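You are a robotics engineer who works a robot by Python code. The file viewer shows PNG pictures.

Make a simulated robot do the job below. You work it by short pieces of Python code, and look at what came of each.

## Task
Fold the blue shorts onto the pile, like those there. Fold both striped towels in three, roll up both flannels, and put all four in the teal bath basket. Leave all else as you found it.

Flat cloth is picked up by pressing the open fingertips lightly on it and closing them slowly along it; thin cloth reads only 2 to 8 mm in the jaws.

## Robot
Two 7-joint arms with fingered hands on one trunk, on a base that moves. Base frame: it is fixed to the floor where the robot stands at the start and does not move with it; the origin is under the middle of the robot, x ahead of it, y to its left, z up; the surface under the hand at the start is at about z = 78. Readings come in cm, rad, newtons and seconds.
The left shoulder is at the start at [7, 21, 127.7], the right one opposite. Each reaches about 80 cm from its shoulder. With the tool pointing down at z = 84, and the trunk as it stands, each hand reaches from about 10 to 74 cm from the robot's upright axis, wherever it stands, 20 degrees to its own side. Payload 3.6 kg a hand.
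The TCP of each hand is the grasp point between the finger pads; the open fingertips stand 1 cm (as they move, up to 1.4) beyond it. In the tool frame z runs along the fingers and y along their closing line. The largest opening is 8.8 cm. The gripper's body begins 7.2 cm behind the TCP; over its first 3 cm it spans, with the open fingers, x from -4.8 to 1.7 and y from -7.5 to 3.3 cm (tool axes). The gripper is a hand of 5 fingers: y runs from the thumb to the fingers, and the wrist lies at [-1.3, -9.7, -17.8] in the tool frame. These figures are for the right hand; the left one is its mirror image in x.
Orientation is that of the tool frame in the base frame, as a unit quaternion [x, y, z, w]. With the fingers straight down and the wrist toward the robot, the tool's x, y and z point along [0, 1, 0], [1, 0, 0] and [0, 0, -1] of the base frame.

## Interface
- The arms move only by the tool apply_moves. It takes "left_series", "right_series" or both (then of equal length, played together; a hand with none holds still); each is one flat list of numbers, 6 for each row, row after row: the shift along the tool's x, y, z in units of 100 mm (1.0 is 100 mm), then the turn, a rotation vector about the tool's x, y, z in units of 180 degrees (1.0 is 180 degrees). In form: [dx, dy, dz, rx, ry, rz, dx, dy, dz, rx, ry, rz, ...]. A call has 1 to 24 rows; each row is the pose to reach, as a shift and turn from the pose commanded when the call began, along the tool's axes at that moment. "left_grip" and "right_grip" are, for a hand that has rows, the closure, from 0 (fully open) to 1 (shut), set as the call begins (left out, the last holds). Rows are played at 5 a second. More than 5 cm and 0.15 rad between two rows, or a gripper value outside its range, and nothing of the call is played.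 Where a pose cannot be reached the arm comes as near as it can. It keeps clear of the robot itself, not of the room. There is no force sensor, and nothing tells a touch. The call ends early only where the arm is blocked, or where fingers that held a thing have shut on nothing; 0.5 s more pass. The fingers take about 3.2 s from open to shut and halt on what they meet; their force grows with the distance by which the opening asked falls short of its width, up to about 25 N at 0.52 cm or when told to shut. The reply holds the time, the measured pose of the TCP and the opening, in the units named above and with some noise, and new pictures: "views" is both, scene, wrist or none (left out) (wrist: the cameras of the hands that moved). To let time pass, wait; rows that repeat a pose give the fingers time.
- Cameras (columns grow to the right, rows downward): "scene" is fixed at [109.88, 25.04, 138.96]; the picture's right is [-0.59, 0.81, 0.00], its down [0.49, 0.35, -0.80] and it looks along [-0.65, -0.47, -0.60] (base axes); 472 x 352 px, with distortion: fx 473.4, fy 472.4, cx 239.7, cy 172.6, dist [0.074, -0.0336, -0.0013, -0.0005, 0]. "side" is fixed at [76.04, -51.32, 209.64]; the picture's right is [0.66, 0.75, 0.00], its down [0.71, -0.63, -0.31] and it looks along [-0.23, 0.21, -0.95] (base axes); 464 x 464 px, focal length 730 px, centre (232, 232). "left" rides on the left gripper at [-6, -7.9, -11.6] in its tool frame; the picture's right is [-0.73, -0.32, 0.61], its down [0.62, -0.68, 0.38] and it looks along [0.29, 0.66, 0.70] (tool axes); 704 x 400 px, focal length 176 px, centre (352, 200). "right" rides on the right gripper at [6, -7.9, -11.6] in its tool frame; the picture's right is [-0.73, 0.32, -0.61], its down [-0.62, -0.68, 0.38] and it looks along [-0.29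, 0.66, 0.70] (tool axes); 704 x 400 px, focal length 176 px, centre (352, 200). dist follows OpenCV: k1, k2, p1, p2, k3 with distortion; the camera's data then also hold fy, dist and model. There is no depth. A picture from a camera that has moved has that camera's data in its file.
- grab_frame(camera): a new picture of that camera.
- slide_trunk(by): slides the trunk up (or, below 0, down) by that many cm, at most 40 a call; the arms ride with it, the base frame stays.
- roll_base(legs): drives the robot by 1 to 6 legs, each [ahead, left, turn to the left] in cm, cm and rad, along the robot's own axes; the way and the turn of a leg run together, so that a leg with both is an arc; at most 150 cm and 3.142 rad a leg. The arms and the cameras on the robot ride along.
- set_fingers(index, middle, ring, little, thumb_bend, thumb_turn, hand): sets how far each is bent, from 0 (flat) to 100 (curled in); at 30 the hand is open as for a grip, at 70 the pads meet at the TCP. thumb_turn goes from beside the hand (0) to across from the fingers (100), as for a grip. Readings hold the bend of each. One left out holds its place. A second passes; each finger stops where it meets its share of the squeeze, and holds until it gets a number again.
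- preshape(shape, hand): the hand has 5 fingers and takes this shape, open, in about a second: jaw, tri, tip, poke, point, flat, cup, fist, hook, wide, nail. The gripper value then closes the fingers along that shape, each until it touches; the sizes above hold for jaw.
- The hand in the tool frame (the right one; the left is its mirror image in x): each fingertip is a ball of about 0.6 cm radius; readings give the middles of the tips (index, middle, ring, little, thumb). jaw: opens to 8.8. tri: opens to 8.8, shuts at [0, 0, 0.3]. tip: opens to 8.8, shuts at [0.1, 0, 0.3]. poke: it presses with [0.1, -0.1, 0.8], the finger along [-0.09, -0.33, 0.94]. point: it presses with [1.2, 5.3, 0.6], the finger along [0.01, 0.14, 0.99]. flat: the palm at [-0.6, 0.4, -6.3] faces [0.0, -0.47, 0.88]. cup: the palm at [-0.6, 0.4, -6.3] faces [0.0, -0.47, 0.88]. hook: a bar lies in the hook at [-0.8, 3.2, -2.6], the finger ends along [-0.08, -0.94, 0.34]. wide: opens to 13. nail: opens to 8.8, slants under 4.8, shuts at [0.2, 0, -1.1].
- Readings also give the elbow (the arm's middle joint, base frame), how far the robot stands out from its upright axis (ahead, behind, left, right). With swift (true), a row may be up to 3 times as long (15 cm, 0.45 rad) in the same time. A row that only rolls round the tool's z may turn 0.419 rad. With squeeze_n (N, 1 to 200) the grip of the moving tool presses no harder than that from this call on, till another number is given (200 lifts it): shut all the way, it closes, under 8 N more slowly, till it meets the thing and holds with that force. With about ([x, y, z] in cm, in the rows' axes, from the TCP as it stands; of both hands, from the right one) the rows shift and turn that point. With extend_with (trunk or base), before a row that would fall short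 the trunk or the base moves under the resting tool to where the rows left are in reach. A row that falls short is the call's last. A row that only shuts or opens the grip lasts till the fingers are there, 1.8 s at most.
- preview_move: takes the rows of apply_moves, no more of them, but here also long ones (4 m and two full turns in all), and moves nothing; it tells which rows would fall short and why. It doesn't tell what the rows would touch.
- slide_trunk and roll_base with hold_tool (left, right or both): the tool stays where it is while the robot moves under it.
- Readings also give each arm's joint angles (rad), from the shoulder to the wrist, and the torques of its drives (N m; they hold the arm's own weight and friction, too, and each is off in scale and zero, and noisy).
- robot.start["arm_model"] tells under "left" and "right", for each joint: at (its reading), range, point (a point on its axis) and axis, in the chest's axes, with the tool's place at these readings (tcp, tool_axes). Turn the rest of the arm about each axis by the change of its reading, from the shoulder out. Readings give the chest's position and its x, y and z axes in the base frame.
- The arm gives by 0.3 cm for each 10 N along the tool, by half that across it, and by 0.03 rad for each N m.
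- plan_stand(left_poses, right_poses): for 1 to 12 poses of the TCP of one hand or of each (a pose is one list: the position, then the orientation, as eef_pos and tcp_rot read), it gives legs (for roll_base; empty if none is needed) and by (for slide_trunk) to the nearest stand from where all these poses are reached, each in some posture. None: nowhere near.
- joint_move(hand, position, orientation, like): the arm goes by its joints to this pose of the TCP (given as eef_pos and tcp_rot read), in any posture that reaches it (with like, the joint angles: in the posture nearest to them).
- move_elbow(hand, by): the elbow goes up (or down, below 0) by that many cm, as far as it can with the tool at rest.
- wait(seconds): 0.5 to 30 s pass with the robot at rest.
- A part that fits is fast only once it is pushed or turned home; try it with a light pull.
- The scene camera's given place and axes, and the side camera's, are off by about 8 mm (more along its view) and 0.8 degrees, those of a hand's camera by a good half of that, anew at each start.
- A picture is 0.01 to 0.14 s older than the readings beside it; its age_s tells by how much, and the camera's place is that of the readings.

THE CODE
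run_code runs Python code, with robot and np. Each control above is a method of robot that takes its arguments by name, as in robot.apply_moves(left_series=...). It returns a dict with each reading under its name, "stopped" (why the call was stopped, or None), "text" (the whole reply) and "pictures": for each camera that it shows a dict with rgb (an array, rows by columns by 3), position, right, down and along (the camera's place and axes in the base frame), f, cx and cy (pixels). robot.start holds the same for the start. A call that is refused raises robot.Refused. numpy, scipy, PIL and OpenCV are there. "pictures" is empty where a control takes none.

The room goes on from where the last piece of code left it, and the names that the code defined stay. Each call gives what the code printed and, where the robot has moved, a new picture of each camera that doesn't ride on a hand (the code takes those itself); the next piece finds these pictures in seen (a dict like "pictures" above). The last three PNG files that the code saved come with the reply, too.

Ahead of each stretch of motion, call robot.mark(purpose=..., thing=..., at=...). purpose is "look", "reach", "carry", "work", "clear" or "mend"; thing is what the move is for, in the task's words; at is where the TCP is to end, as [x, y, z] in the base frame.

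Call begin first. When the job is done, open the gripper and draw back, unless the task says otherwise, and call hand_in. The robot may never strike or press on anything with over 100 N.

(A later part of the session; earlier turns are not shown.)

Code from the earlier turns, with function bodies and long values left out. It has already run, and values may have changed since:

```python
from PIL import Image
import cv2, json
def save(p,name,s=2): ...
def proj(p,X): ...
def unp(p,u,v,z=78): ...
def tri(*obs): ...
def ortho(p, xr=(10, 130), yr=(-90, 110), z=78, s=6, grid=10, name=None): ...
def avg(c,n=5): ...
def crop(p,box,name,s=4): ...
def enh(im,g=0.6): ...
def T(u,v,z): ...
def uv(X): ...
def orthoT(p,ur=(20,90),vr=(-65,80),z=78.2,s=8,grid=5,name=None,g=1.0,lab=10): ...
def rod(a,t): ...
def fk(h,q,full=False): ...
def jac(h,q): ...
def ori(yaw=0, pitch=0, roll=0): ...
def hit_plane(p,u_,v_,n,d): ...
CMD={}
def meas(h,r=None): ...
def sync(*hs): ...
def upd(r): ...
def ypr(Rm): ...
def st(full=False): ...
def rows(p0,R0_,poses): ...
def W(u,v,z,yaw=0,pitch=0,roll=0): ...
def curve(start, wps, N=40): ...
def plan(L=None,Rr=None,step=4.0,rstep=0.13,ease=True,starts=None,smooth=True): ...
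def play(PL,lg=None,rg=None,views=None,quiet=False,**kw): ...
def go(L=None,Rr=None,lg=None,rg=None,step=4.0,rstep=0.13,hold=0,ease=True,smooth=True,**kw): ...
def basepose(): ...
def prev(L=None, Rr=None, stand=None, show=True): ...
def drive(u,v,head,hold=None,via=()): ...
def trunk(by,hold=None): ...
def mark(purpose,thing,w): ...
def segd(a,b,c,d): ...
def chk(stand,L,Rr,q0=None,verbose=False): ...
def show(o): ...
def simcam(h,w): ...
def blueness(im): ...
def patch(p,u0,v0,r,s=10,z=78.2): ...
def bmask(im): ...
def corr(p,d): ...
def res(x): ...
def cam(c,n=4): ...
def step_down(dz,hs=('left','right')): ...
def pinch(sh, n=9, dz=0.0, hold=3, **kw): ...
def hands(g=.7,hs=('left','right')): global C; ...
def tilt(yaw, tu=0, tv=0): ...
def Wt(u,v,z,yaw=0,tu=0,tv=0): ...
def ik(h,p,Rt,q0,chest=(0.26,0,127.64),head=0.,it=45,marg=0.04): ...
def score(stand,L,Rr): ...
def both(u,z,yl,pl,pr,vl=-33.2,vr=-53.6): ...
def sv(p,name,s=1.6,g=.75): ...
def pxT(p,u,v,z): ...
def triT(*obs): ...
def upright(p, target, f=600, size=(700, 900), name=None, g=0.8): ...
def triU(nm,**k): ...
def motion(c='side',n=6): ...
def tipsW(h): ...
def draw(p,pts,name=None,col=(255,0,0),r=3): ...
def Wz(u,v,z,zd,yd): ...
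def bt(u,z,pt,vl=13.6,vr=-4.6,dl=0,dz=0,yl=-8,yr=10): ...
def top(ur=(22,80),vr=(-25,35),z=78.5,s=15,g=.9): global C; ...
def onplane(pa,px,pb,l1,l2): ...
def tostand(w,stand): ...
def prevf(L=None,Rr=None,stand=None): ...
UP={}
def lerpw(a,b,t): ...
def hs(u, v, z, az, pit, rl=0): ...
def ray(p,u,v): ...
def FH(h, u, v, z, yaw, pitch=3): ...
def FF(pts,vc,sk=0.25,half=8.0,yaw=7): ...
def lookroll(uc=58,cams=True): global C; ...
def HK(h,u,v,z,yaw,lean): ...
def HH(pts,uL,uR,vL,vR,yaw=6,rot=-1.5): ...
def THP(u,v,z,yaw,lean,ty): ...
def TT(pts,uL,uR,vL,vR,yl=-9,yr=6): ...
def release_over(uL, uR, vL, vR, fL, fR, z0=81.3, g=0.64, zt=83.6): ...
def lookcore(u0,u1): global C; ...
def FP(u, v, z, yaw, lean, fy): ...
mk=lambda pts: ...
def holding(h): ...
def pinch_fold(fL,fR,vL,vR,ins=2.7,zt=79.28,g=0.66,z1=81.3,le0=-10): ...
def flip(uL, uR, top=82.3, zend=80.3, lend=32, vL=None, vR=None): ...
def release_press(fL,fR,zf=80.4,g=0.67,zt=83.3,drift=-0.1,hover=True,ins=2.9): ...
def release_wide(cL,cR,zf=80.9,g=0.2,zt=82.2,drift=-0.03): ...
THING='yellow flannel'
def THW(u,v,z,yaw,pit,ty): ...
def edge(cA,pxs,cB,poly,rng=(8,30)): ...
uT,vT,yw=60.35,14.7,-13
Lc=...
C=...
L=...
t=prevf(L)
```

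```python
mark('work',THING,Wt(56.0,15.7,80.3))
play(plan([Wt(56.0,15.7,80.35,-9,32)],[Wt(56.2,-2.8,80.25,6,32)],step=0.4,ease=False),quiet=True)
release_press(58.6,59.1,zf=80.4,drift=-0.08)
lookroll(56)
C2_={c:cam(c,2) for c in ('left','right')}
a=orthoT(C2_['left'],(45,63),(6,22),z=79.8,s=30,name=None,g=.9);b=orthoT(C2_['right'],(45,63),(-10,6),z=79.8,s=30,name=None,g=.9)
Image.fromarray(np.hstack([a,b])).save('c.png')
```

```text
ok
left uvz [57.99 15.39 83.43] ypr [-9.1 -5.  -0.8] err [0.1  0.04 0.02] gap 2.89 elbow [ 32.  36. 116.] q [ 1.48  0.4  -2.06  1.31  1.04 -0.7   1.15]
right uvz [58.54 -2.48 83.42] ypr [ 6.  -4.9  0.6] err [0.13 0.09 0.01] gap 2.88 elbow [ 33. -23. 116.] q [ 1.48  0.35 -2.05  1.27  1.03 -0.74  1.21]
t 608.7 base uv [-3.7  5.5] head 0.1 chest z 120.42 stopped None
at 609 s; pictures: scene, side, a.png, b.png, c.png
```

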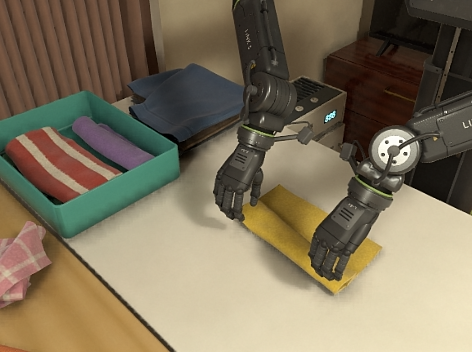

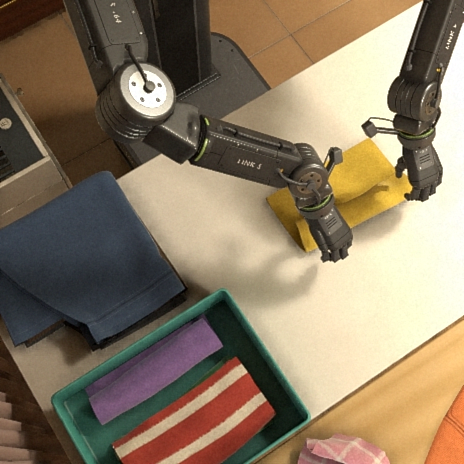

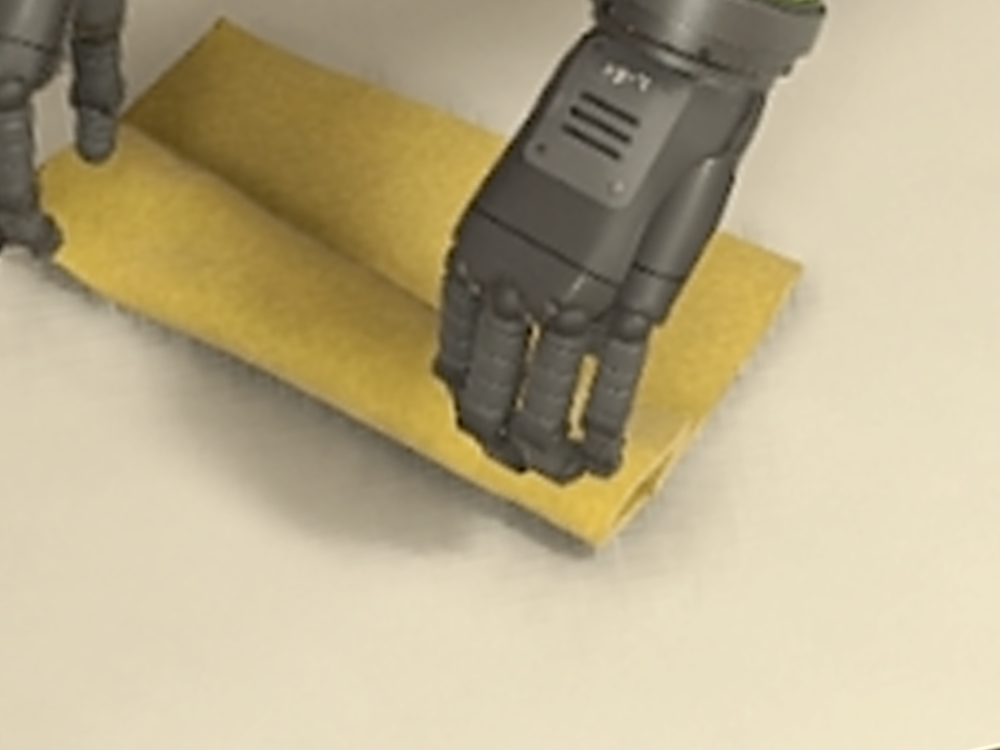

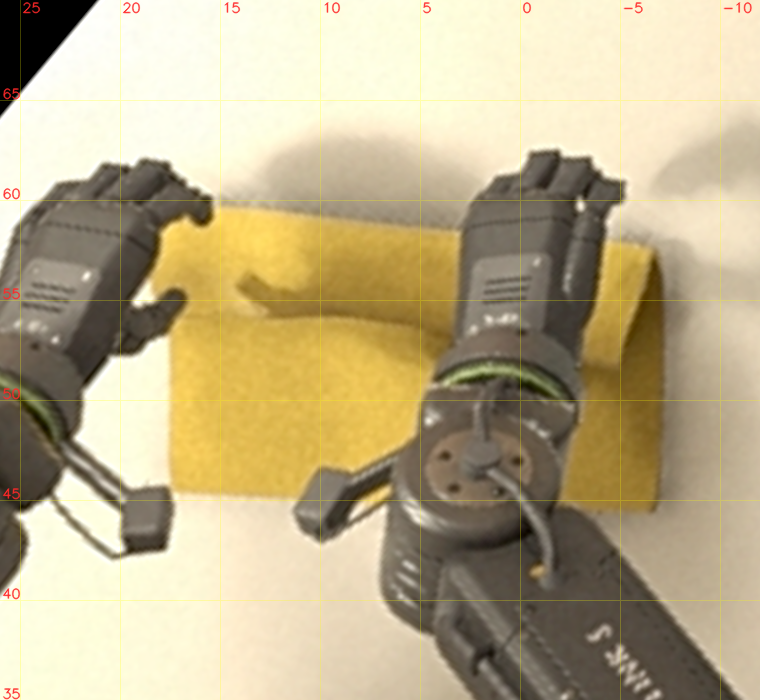

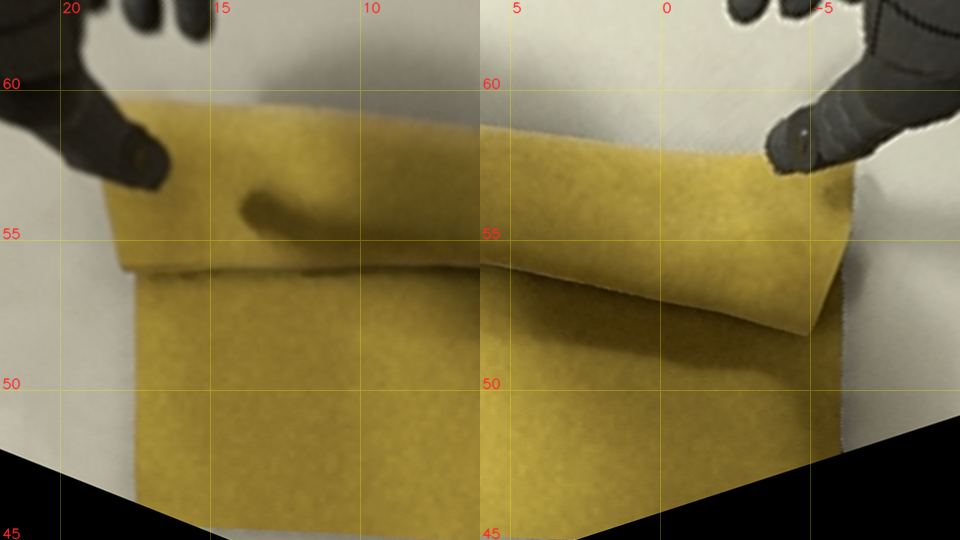

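```python
C={c:cam(c,12) for c in ('left','right','scene','side')}
def sharp(im,a=1.2,s=6):
    im=np.asarray(im).astype(np.float32);b=cv2.GaussianBlur(im,(0,0),s);return np.clip(im+a*(im-b),0,255).astype(np.uint8)
upright(C['scene'],T(56.5,18,79.5),f=8000,size=(900,700),name='b.png',g=1.2);Image.fromarray(sharp(Image.open('b.png'),1.2,12)).save('b.png')
orthoT(C['side'],(48,61),(-11,-1),z=79.3,s=60,name='c.png',g=.9,grid=0);Image.fromarray(sharp(Image.open('c.png'),1.5,12)).save('c.png')
upright(C['right'],T(55,8,79.5),f=420,size=(1100,500),name='a.png',g=.9);
```

```text
at 609 s; pictures: b.png, c.png, a.png
```

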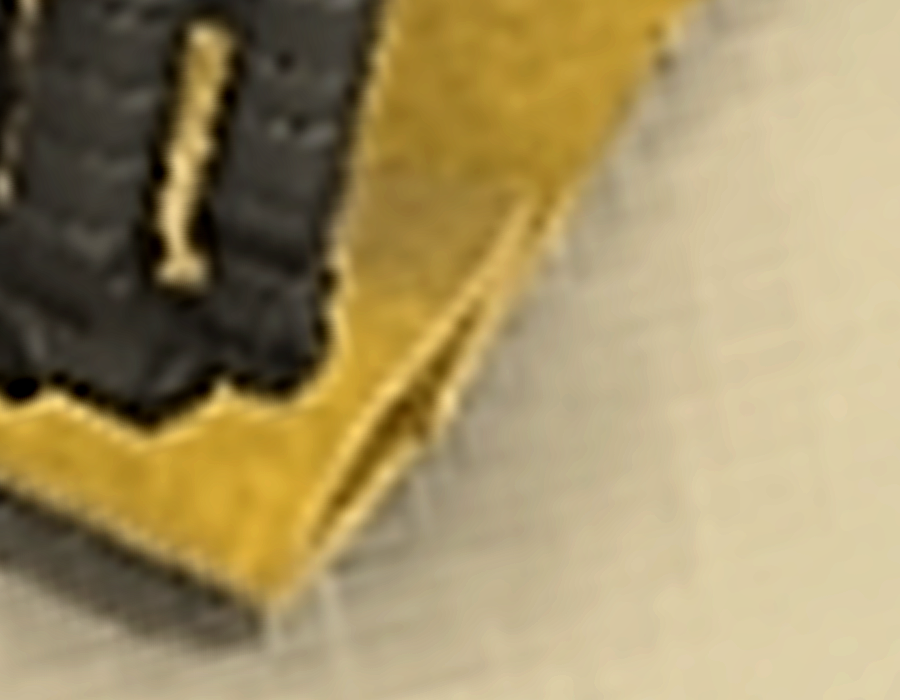

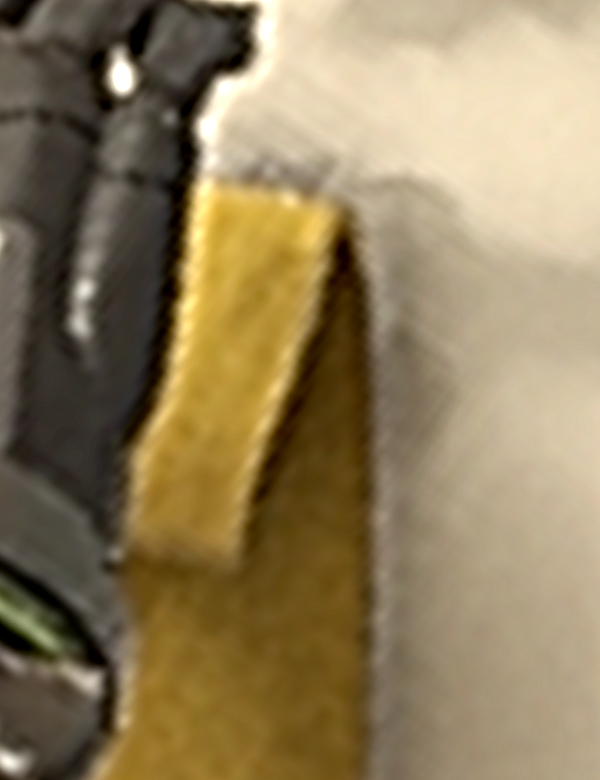

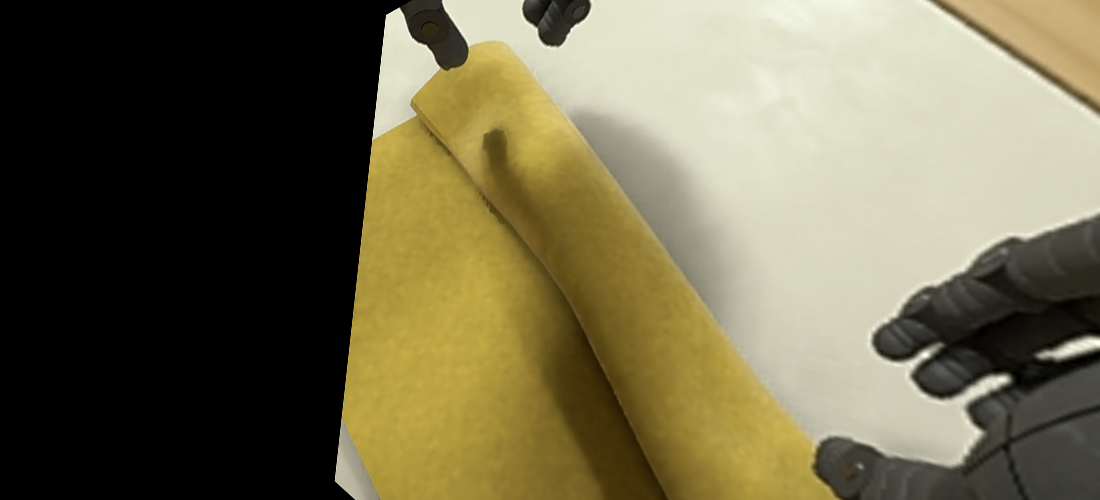

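```python
aL,aR=54.0,52.4;vL,vR=15.0,-2.3
mk=lambda pts:([FP(aL+d,vL,z,-9,le,fy) for d,z,le,fy in pts],[FP(aR+d,vR,z,2,le,fy) for d,z,le,fy in pts])
L,Rr=mk([(2.5,84.0,18,1.9),(0.9,81.7,34,1.8),(1.3,81.2,35,1.8),(2.2,81.15,35,1.8)])
Lc,Rc=mk([(2.2,81.15,35,fy) for fy in (1.6,1.3,1.0,0.75,0.65,0.65,0.65)])
t=prevf(L,Rr);print(t)
if t=='ok':
    mark('mend',THING,L[-1])
    go(L,Rr,lg=0.74,rg=0.74,step=1.1,quiet=True)
    for h in('left','right'):print(h,[uv(x).round(1).tolist() for x in tipsW(h)])
    play({'left':Lc,'right':Rc},1.0,1.0,quiet=True)
    st(True)
    lookroll(55)
```

```text
ok
left [[56.1, 14.6, 81.1], [56.3, 16.0, 81.0], [56.5, 17.4, 81.6], [56.0, 18.7, 82.7], [53.2, 15.6, 79.2]]
right [[54.6, -1.8, 81.1], [54.6, -3.1, 80.9], [54.5, -4.6, 81.4], [54.2, -5.8, 82.4], [51.7, -2.3, 79.1]]
left uvz [55.5  15.2  81.02] ypr [-10.7  34.3   6.1] err [-0.    0.1  -0.01] gap 0.0 elbow [ 28.  39. 108.] q [ 1.16  0.51 -2.    1.57 -0.38 -1.08  2.  ]
   bend [70.0, 72.0, 72.0, 72.0, 70.0, 100.0] tips [[-0.61, 0.19, 0.33], [0.87, -0.25, 0.29], [2.24, -0.19, 0.12], [3.62, 0.0, -0.96], [0.04, 0.31, 0.16]] tau [12.94, 0.31, 5.33, 1.14, -0.58, -0.42, 0.12]
right uvz [53.97 -2.22 81.11] ypr [ 2.4 34.9 -1.4] err [0.07 0.11 0.09] gap 0.0 elbow [ 28. -27. 107.] q [ 1.13  0.47 -1.99  1.61 -0.34 -1.23  2.05]
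   bend [72.0, 67.0, 72.0, 72.0, 70.0, 100.0] tips [[0.51, -0.27, 0.2], [-1.06, 0.51, 0.64], [-2.26, -0.09, 0.04], [-3.57, 0.01, -0.91], [-0.14, 0.03, 0.14]] tau [11.87, 0.5, 4.81, 1.95, -0.69, -0.55, -0.03]
t 613.7 base uv [-3.7  5.5] head 0.1 chest z 120.34 stopped None
at 614 s; pictures: scene, side, a.png, b.png, c.png
```

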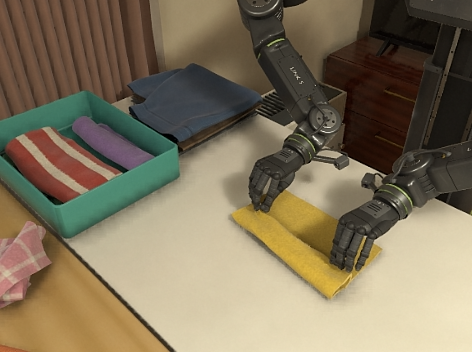

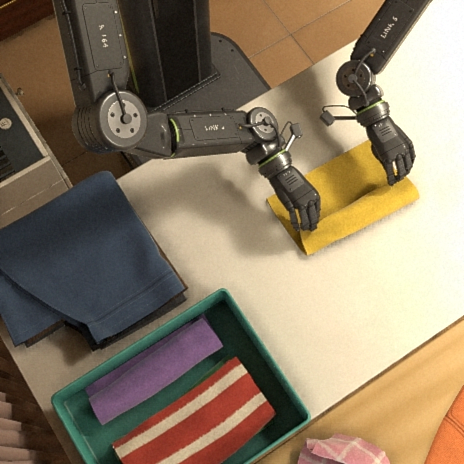

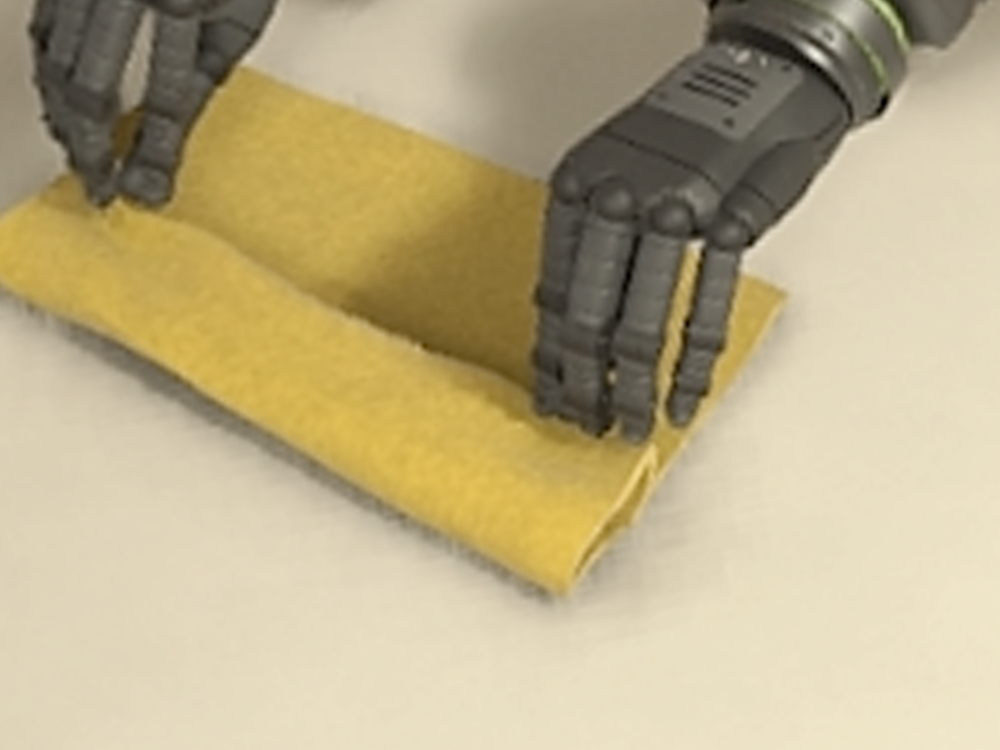

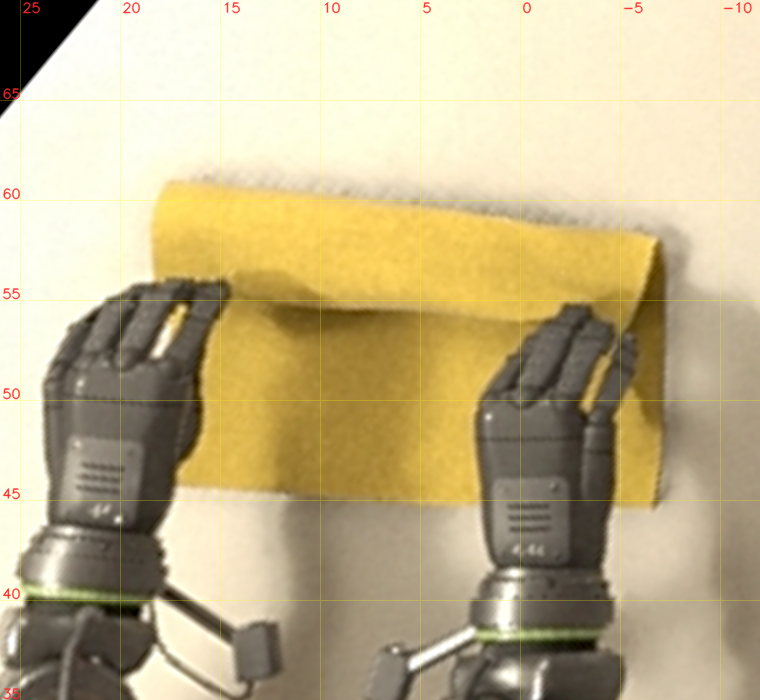

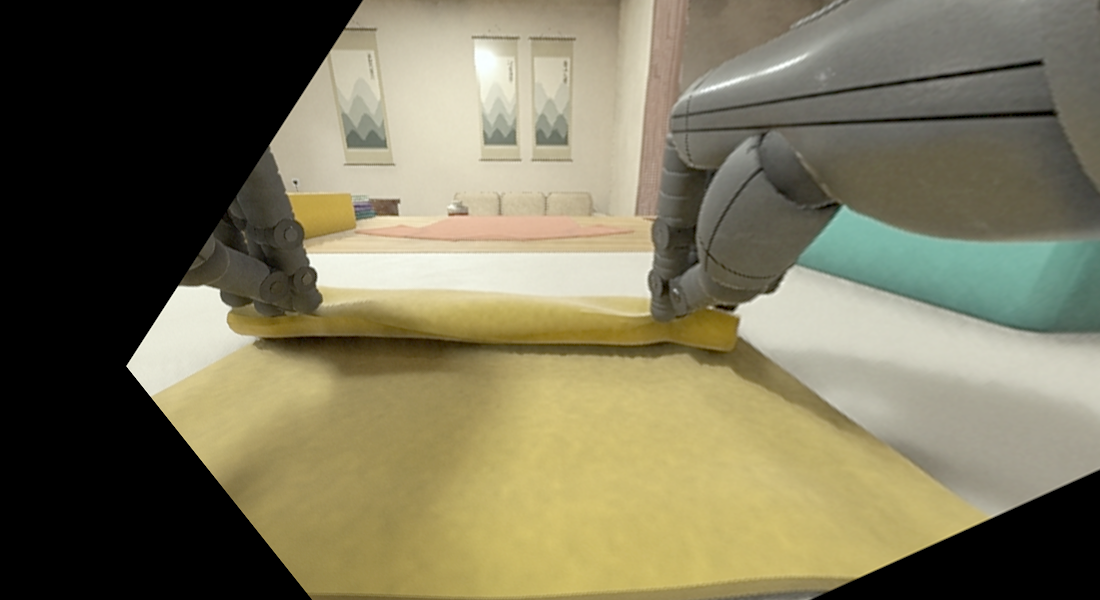

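```python
print('left apex');triU('Lapex',right=(229,320),scene=(655,452))
C={c:cam(c,6) for c in ('left','right','scene','side')}
UP['left']=upright(C['left'],T(55.5,14,80),f=800,size=(1100,450),name='a.png',g=1.0)
UP['right']=upright(C['right'],T(54,-1.5,80),f=800,size=(1100,450),name='b.png',g=1.0)
orthoT(C['side'],(43,63),(-10,22),z=79.8,s=30,name='c.png',g=1.2,grid=1,lab=2);
for h in('left','right'):print(h,[uv(x).round(1).tolist() for x in tipsW(h)],uv(C[h]['position']).round(1))
```

```text
left apex
Lapex [55.6 17.9 80.1] [0.11 0.11]
left [[55.8, 14.6, 80.8], [55.6, 16.1, 80.7], [55.7, 17.4, 81.0], [55.4, 18.8, 82.1], [55.8, 15.2, 81.1]] [41.6 10.5 85.3]
right [[53.8, -1.7, 80.8], [54.8, -3.3, 80.9], [54.0, -4.5, 81.1], [53.6, -5.8, 81.9], [54.1, -2.4, 81.0]] [40.7  3.9 86.1]
at 618 s; pictures: a.png, b.png, c.png
```

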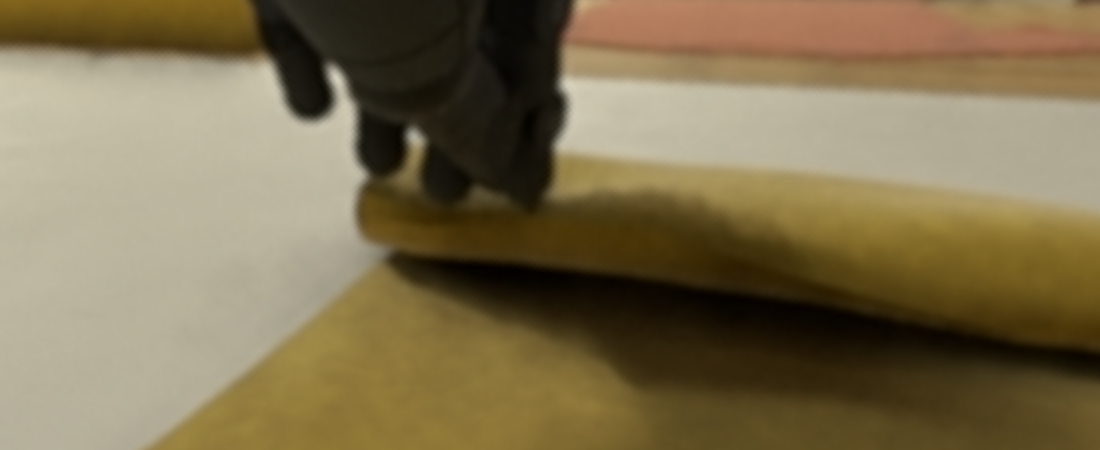

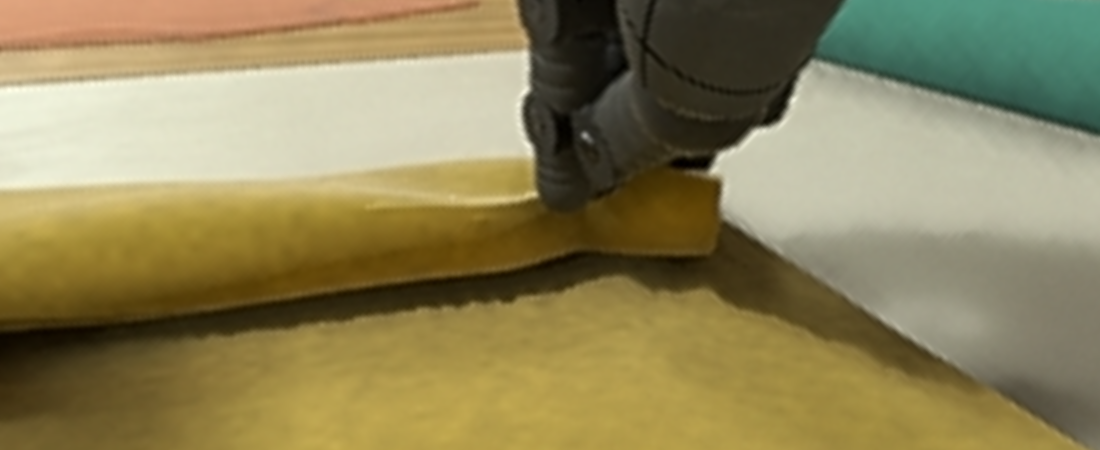

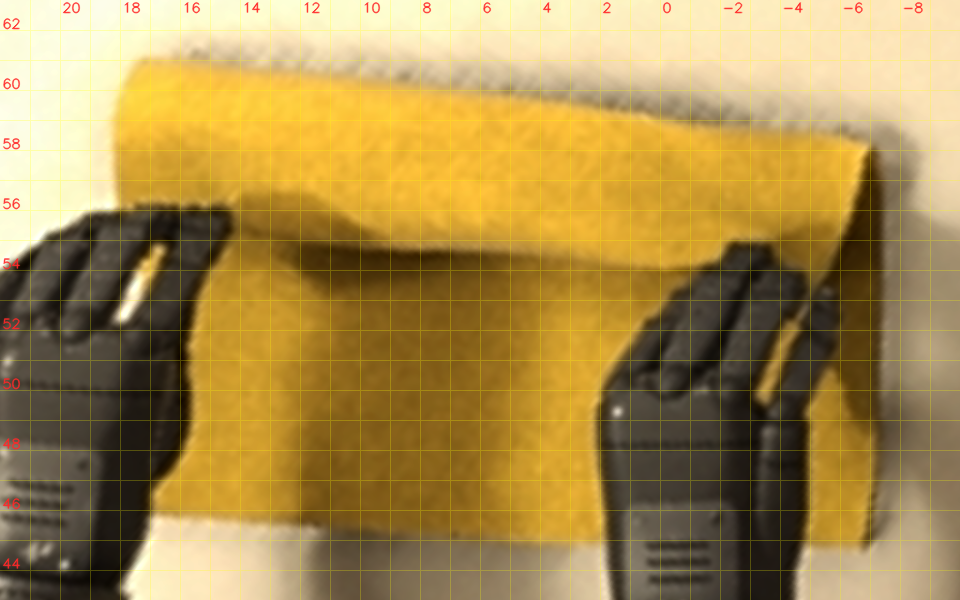

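```python
aL,aR=55.5,54.1;vL,vR=15.2,-2.3
L,Rr=TT([(-0.7,80.4,35,-1.3),(-1.0,79.8,35,-1.8),(-1.1,79.35,34,-2.05),(-0.7,79.25,34,-2.05),(-0.2,79.22,34,-2.05),(0.2,79.22,34,-2.05),(0.2,79.22,34,-2.05)],aL,aR,vL,vR,-9,2)
Lc,Rc=TT([(0.2,79.22+dz,le,ty) for dz,le,ty in((0,34,-1.9),(0,34,-1.65),(0.02,35,-1.4),(0.05,36,-1.15),(0.08,37,-1.0),(.1,37,-.95),(.1,37,-.95))],aL,aR,vL,vR,-9,2)
t=prevf(L[:6],Rr[:6]);print(t)
if t=='ok':
    mark('mend',THING,L[-1])
    play({'left':L,'right':Rr},0.68,0.68,quiet=True)
    for h in('left','right'):print(h,[uv(x).round(1).tolist() for x in tipsW(h)])
    C={c:cam(c,2) for c in ('left','right')}
    a=upright(C['left'],T(55.5,14,80),f=800,size=(1100,450),name='a.png',g=1.0)
    b=upright(C['right'],T(54,-1.5,80),f=800,size=(1100,450),name='b.png',g=1.0)
```

```text
ok
left [[58.9, 14.2, 81.4], [59.2, 15.6, 81.6], [59.3, 17.0, 82.0], [58.9, 18.3, 83.0], [55.7, 15.3, 79.3]]
right [[57.7, -1.6, 81.6], [57.7, -3.0, 81.6], [57.6, -4.4, 81.9], [57.3, -5.7, 82.8], [54.3, -2.2, 79.3]]
at 622 s; pictures: scene, side, a.png, b.png
```

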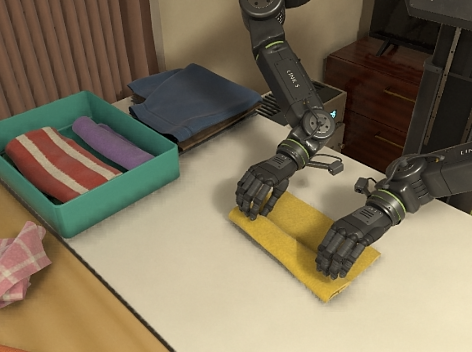

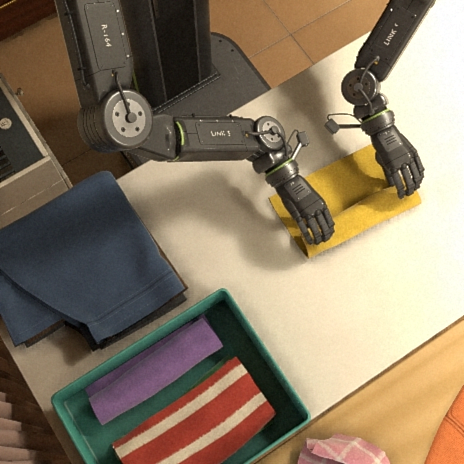

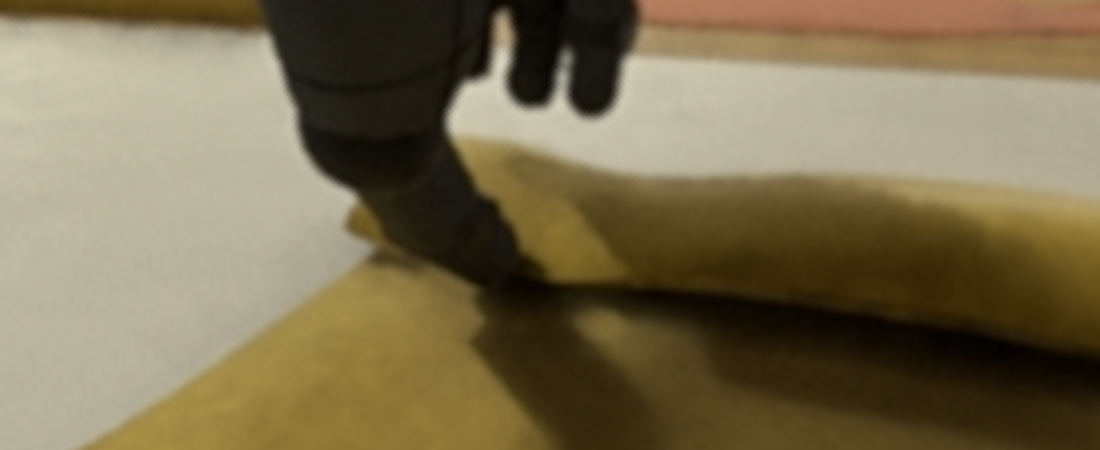

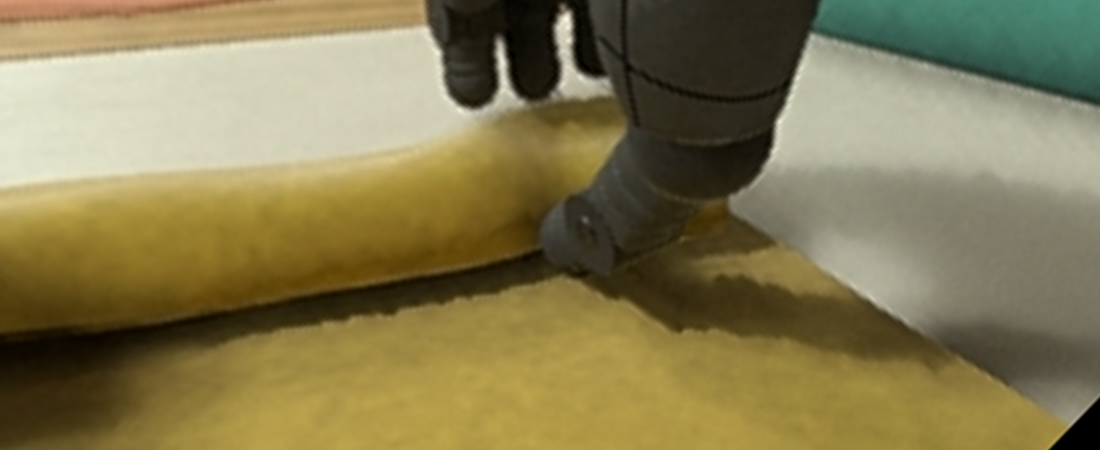

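```python
Lc,Rc=TT([(0.25,79.22+dz,le,ty) for dz,le,ty in((0,29,-1.95),(0,25,-1.7),(0.0,24,-1.45),(0.02,26,-1.2),(0.05,29,-1.0),(.08,32,-.95),(.1,34,-.95),(.1,34,-.95))],aL,aR,vL,vR,-9,2)
play({'left':Lc,'right':Rc},1.0,1.0,quiet=True);st(True)
C={c:cam(c,2) for c in ('left','right','scene','side')}
a=upright(C['left'],T(55.5,14,80),f=800,size=(1100,450),name='a.png',g=1.0)
b=upright(C['right'],T(54,-1.5,80),f=800,size=(1100,450),name='b.png',g=1.0)
UP['scene']=upright(C['scene'],T(56,10,80),f=2600,size=(1000,750),name='c.png')
```

```text
left uvz [56.36 15.16 80.11] ypr [-10.6  33.6   5.8] err [0.   0.11 0.02] gap 0.0 elbow [ 28.  39. 107.] q [ 1.13  0.49 -1.99  1.51 -0.38 -1.03  2.  ]
   bend [71.0, 72.0, 72.0, 72.0, 70.0, 100.0] tips [[-0.61, 0.05, 0.39], [0.88, -0.02, 0.27], [2.28, -0.25, -0.03], [3.49, -0.08, -0.97], [0.08, 0.54, 0.04]] tau [13.84, 0.68, 5.13, 1.29, -0.53, -0.34, 0.13]
right uvz [54.98 -2.14 80.13] ypr [ 2.4 33.9 -1.5] err [0.01 0.13 0.03] gap 0.0 elbow [ 28. -26. 106.] q [ 1.11  0.45 -1.97  1.54 -0.33 -1.17  2.04]
   bend [69.0, 71.0, 72.0, 72.0, 69.0, 100.0] tips [[0.6, 0.33, 0.36], [-0.8, 0.3, 0.42], [-2.4, -0.21, 0.01], [-3.64, 0.15, -1.03], [0.13, -0.85, 0.36]] tau [12.31, 0.4, 4.69, 1.58, -0.56, -0.4, -0.1]
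t 624.0 base uv [-3.7  5.5] head 0.1 chest z 120.38 stopped None
at 625 s; pictures: scene, side, a.png, b.png, c.png
```

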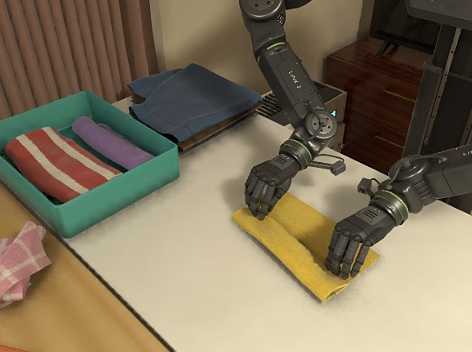

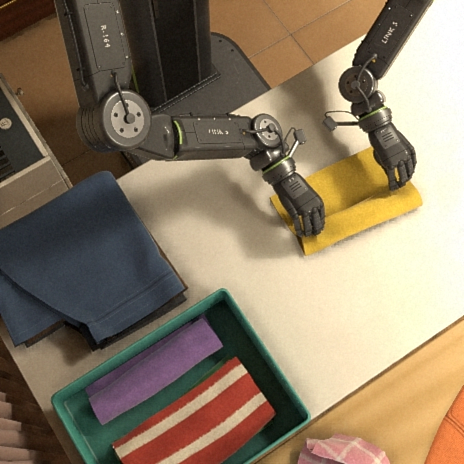

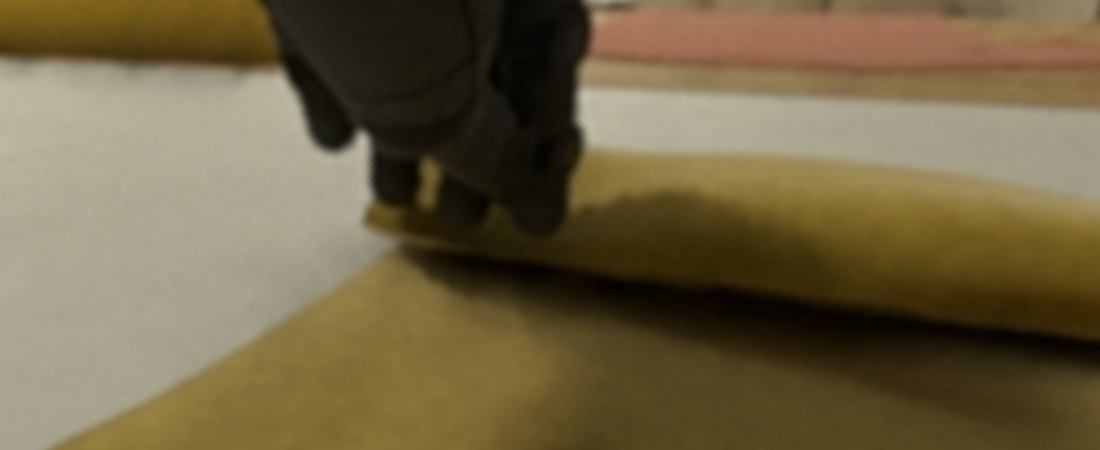

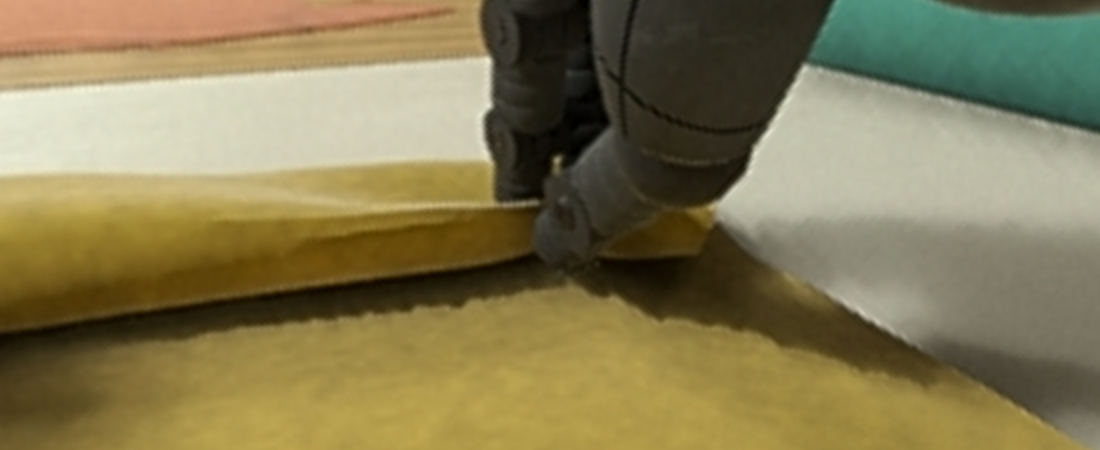

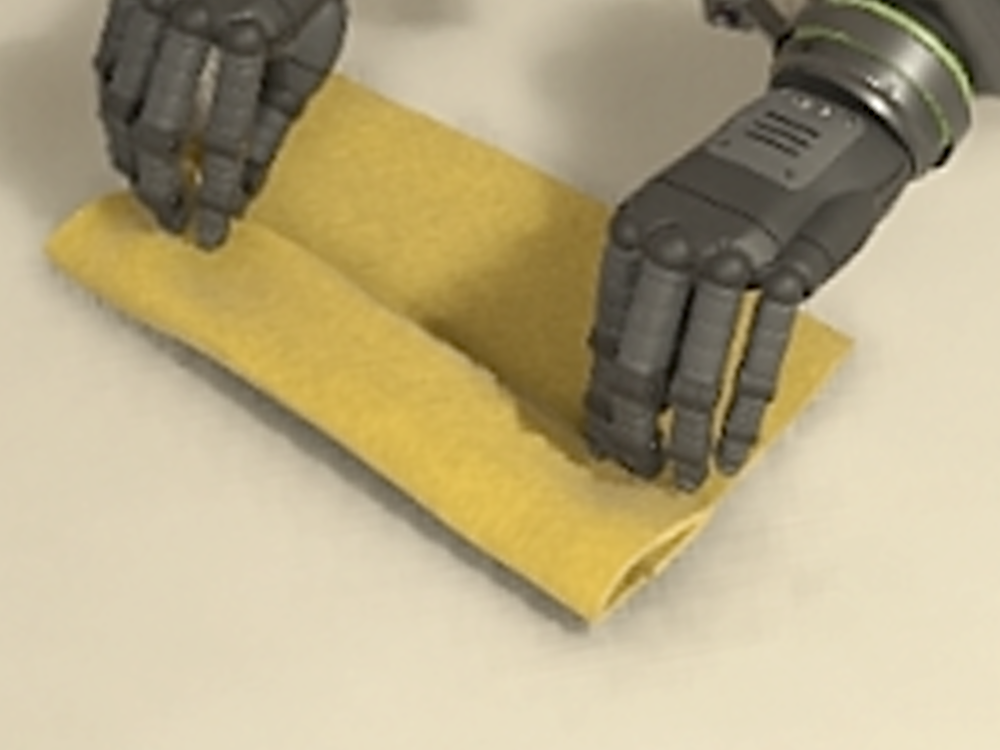

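```python
L=[THP(55.8,15.2,80.4,-9,28,-1.3),THP(55.4,15.2,80.9,-9,18,-1.75),THP(55.2,15.2,80.9,-9,13,-1.9),THP(55.2,15.2,80.9,-9,12,-1.9)]
play({'left':[lerpw(CMD['left'],L[0],.5)]+L[:1]+[lerpw(L[0],L[1],.5)]+L[1:]},0.72,quiet=True)
print([uv(x).round(1).tolist() for x in tipsW('left')])
C={c:cam(c,4) for c in ('left','right','scene','side')}
orthoT(C['left'],(50,64),(8,22),z=79.1,s=50,name='a.png',g=1.0,grid=1)
UP['right']=upright(C['right'],T(57,15,79.5),f=1300,size=(900,500),name='b.png',g=1.0)
UP['scene']=upright(C['scene'],T(57,15,79.5),f=5000,size=(900,650),name='c.png')
```

```text
[[58.8, 14.1, 81.6], [59.0, 15.5, 81.7], [59.3, 16.9, 82.2], [59.3, 18.2, 83.3], [55.3, 15.3, 81.0]]
at 628 s; pictures: scene, side, a.png, b.png, c.png
```

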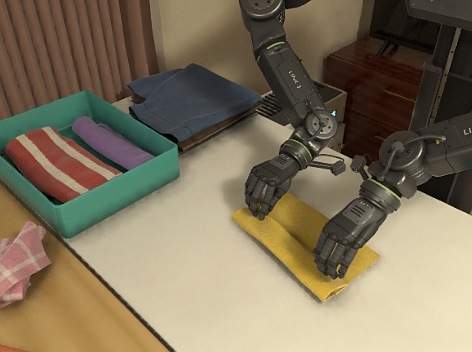

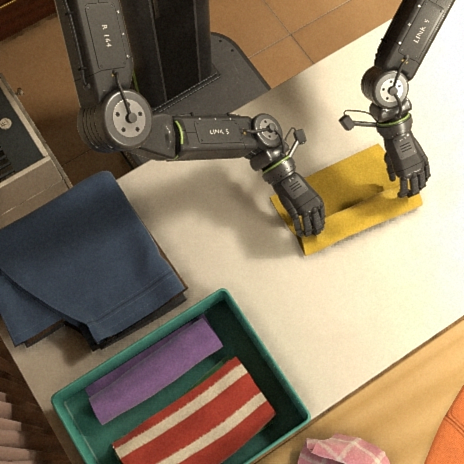

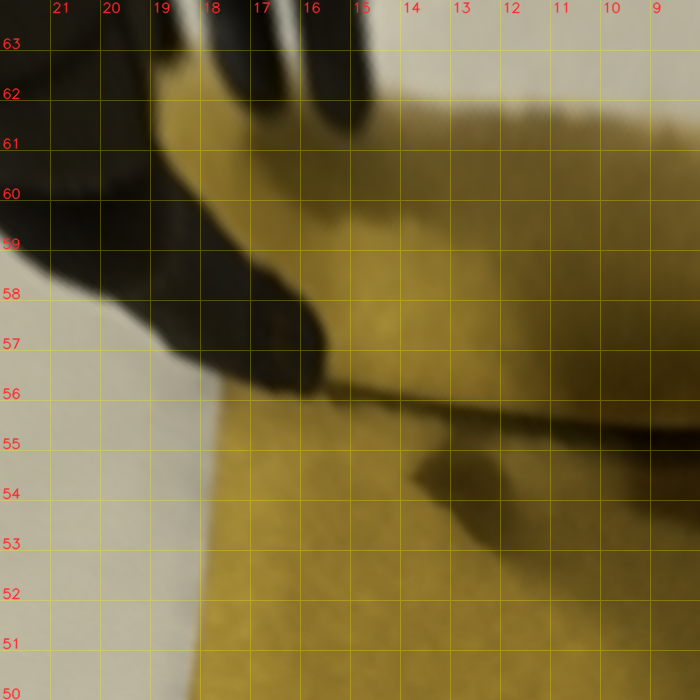

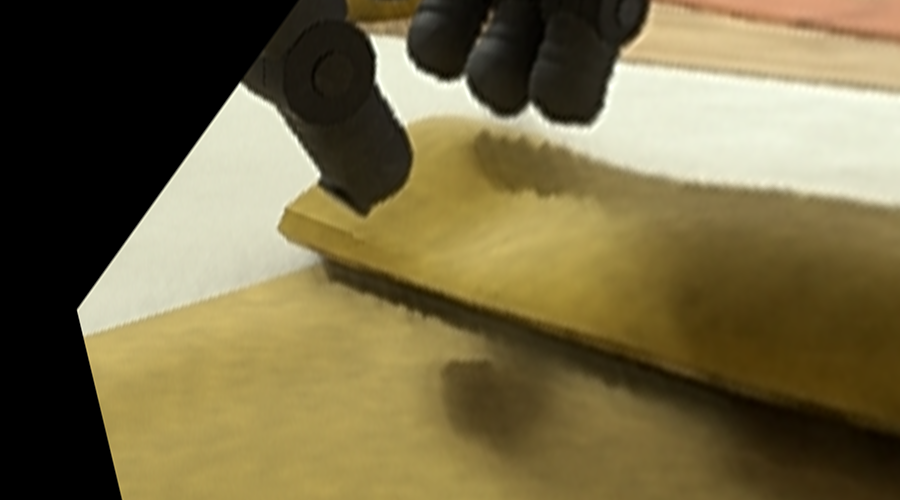

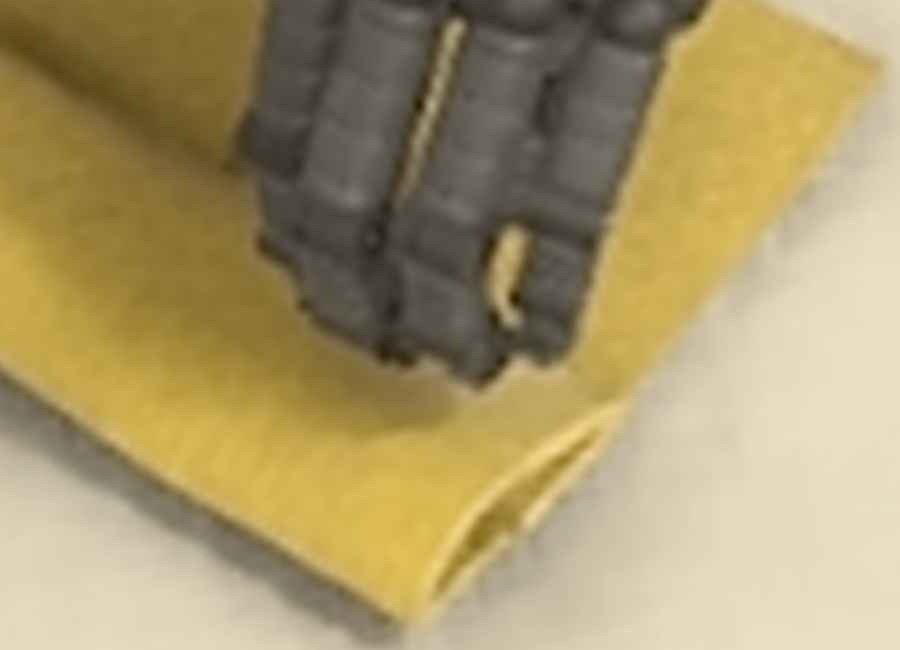

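```python
L=[THP(55.5,15.2,z,-9,11,-1.9) for z in(80.2,79.5,79.0,78.85)]
play({'left':L},quiet=True)
print([uv(x).round(1).tolist() for x in tipsW('left')])
Lc=[THP(55.55,15.2,z,-9,le,ty) for z,le,ty in((78.85,11,-1.8),(78.85,12,-1.55),(78.85,14,-1.3),(78.87,17,-1.1),(78.9,20,-1.0),(78.95,23,-.95),(79.0,25,-.95),(79.0,25,-.95))]
play({'left':Lc},1.0,quiet=True);st(True)
C={c:cam(c,3) for c in ('left','right','scene','side')}
upright(C['left'],T(56,14,80),f=800,size=(1100,500),name='a.png',g=1.0)
UP['right']=upright(C['right'],T(57,15,79.5),f=1300,size=(900,500),name='b.png',g=1.0)
UP['scene']=upright(C['scene'],T(57,15,79.5),f=5000,size=(900,650),name='c.png')
```

```text
[[59.0, 14.2, 79.6], [59.3, 15.5, 79.7], [59.7, 17.0, 80.1], [59.6, 18.2, 81.2], [55.6, 15.3, 79.0]]
left uvz [56.33 15.05 79.86] ypr [-9.6 24.7  3.7] err [0.05 0.   0.19] gap 0.0 elbow [ 29.  39. 109.] q [ 1.2   0.5  -1.99  1.52 -0.14 -0.93  1.89]
   bend [68.0, 70.0, 72.0, 72.0, 69.0, 100.0] tips [[-0.32, 0.51, 0.35], [1.16, 0.4, 0.29], [2.38, -0.07, 0.04], [3.62, -0.01, -1.0], [-0.05, -0.64, 0.2]] tau [11.68, 0.84, 4.21, 0.72, -0.07, -0.09, 0.1]
right uvz [54.97 -2.13 80.15] ypr [ 2.5 33.9 -1.7] err [-0.    0.14  0.05] gap 0.0 elbow [ 29. -26. 107.] q [ 1.12  0.44 -1.99  1.54 -0.32 -1.18  2.06]
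   bend [69.0, 71.0, 72.0, 72.0, 69.0, 100.0] tips [[0.6, 0.33, 0.36], [-0.87, 0.18, 0.33], [-2.4, -0.21, 0.01], [-3.64, 0.15, -1.03], [0.13, -0.85, 0.36]] tau [12.14, 0.6, 4.55, 1.5, -0.47, -0.47, -0.07]
t 633.0 base uv [-3.7  5.5] head 0.1 chest z 120.29 stopped None
at 633 s; pictures: scene, side, a.png, b.png, c.png
```

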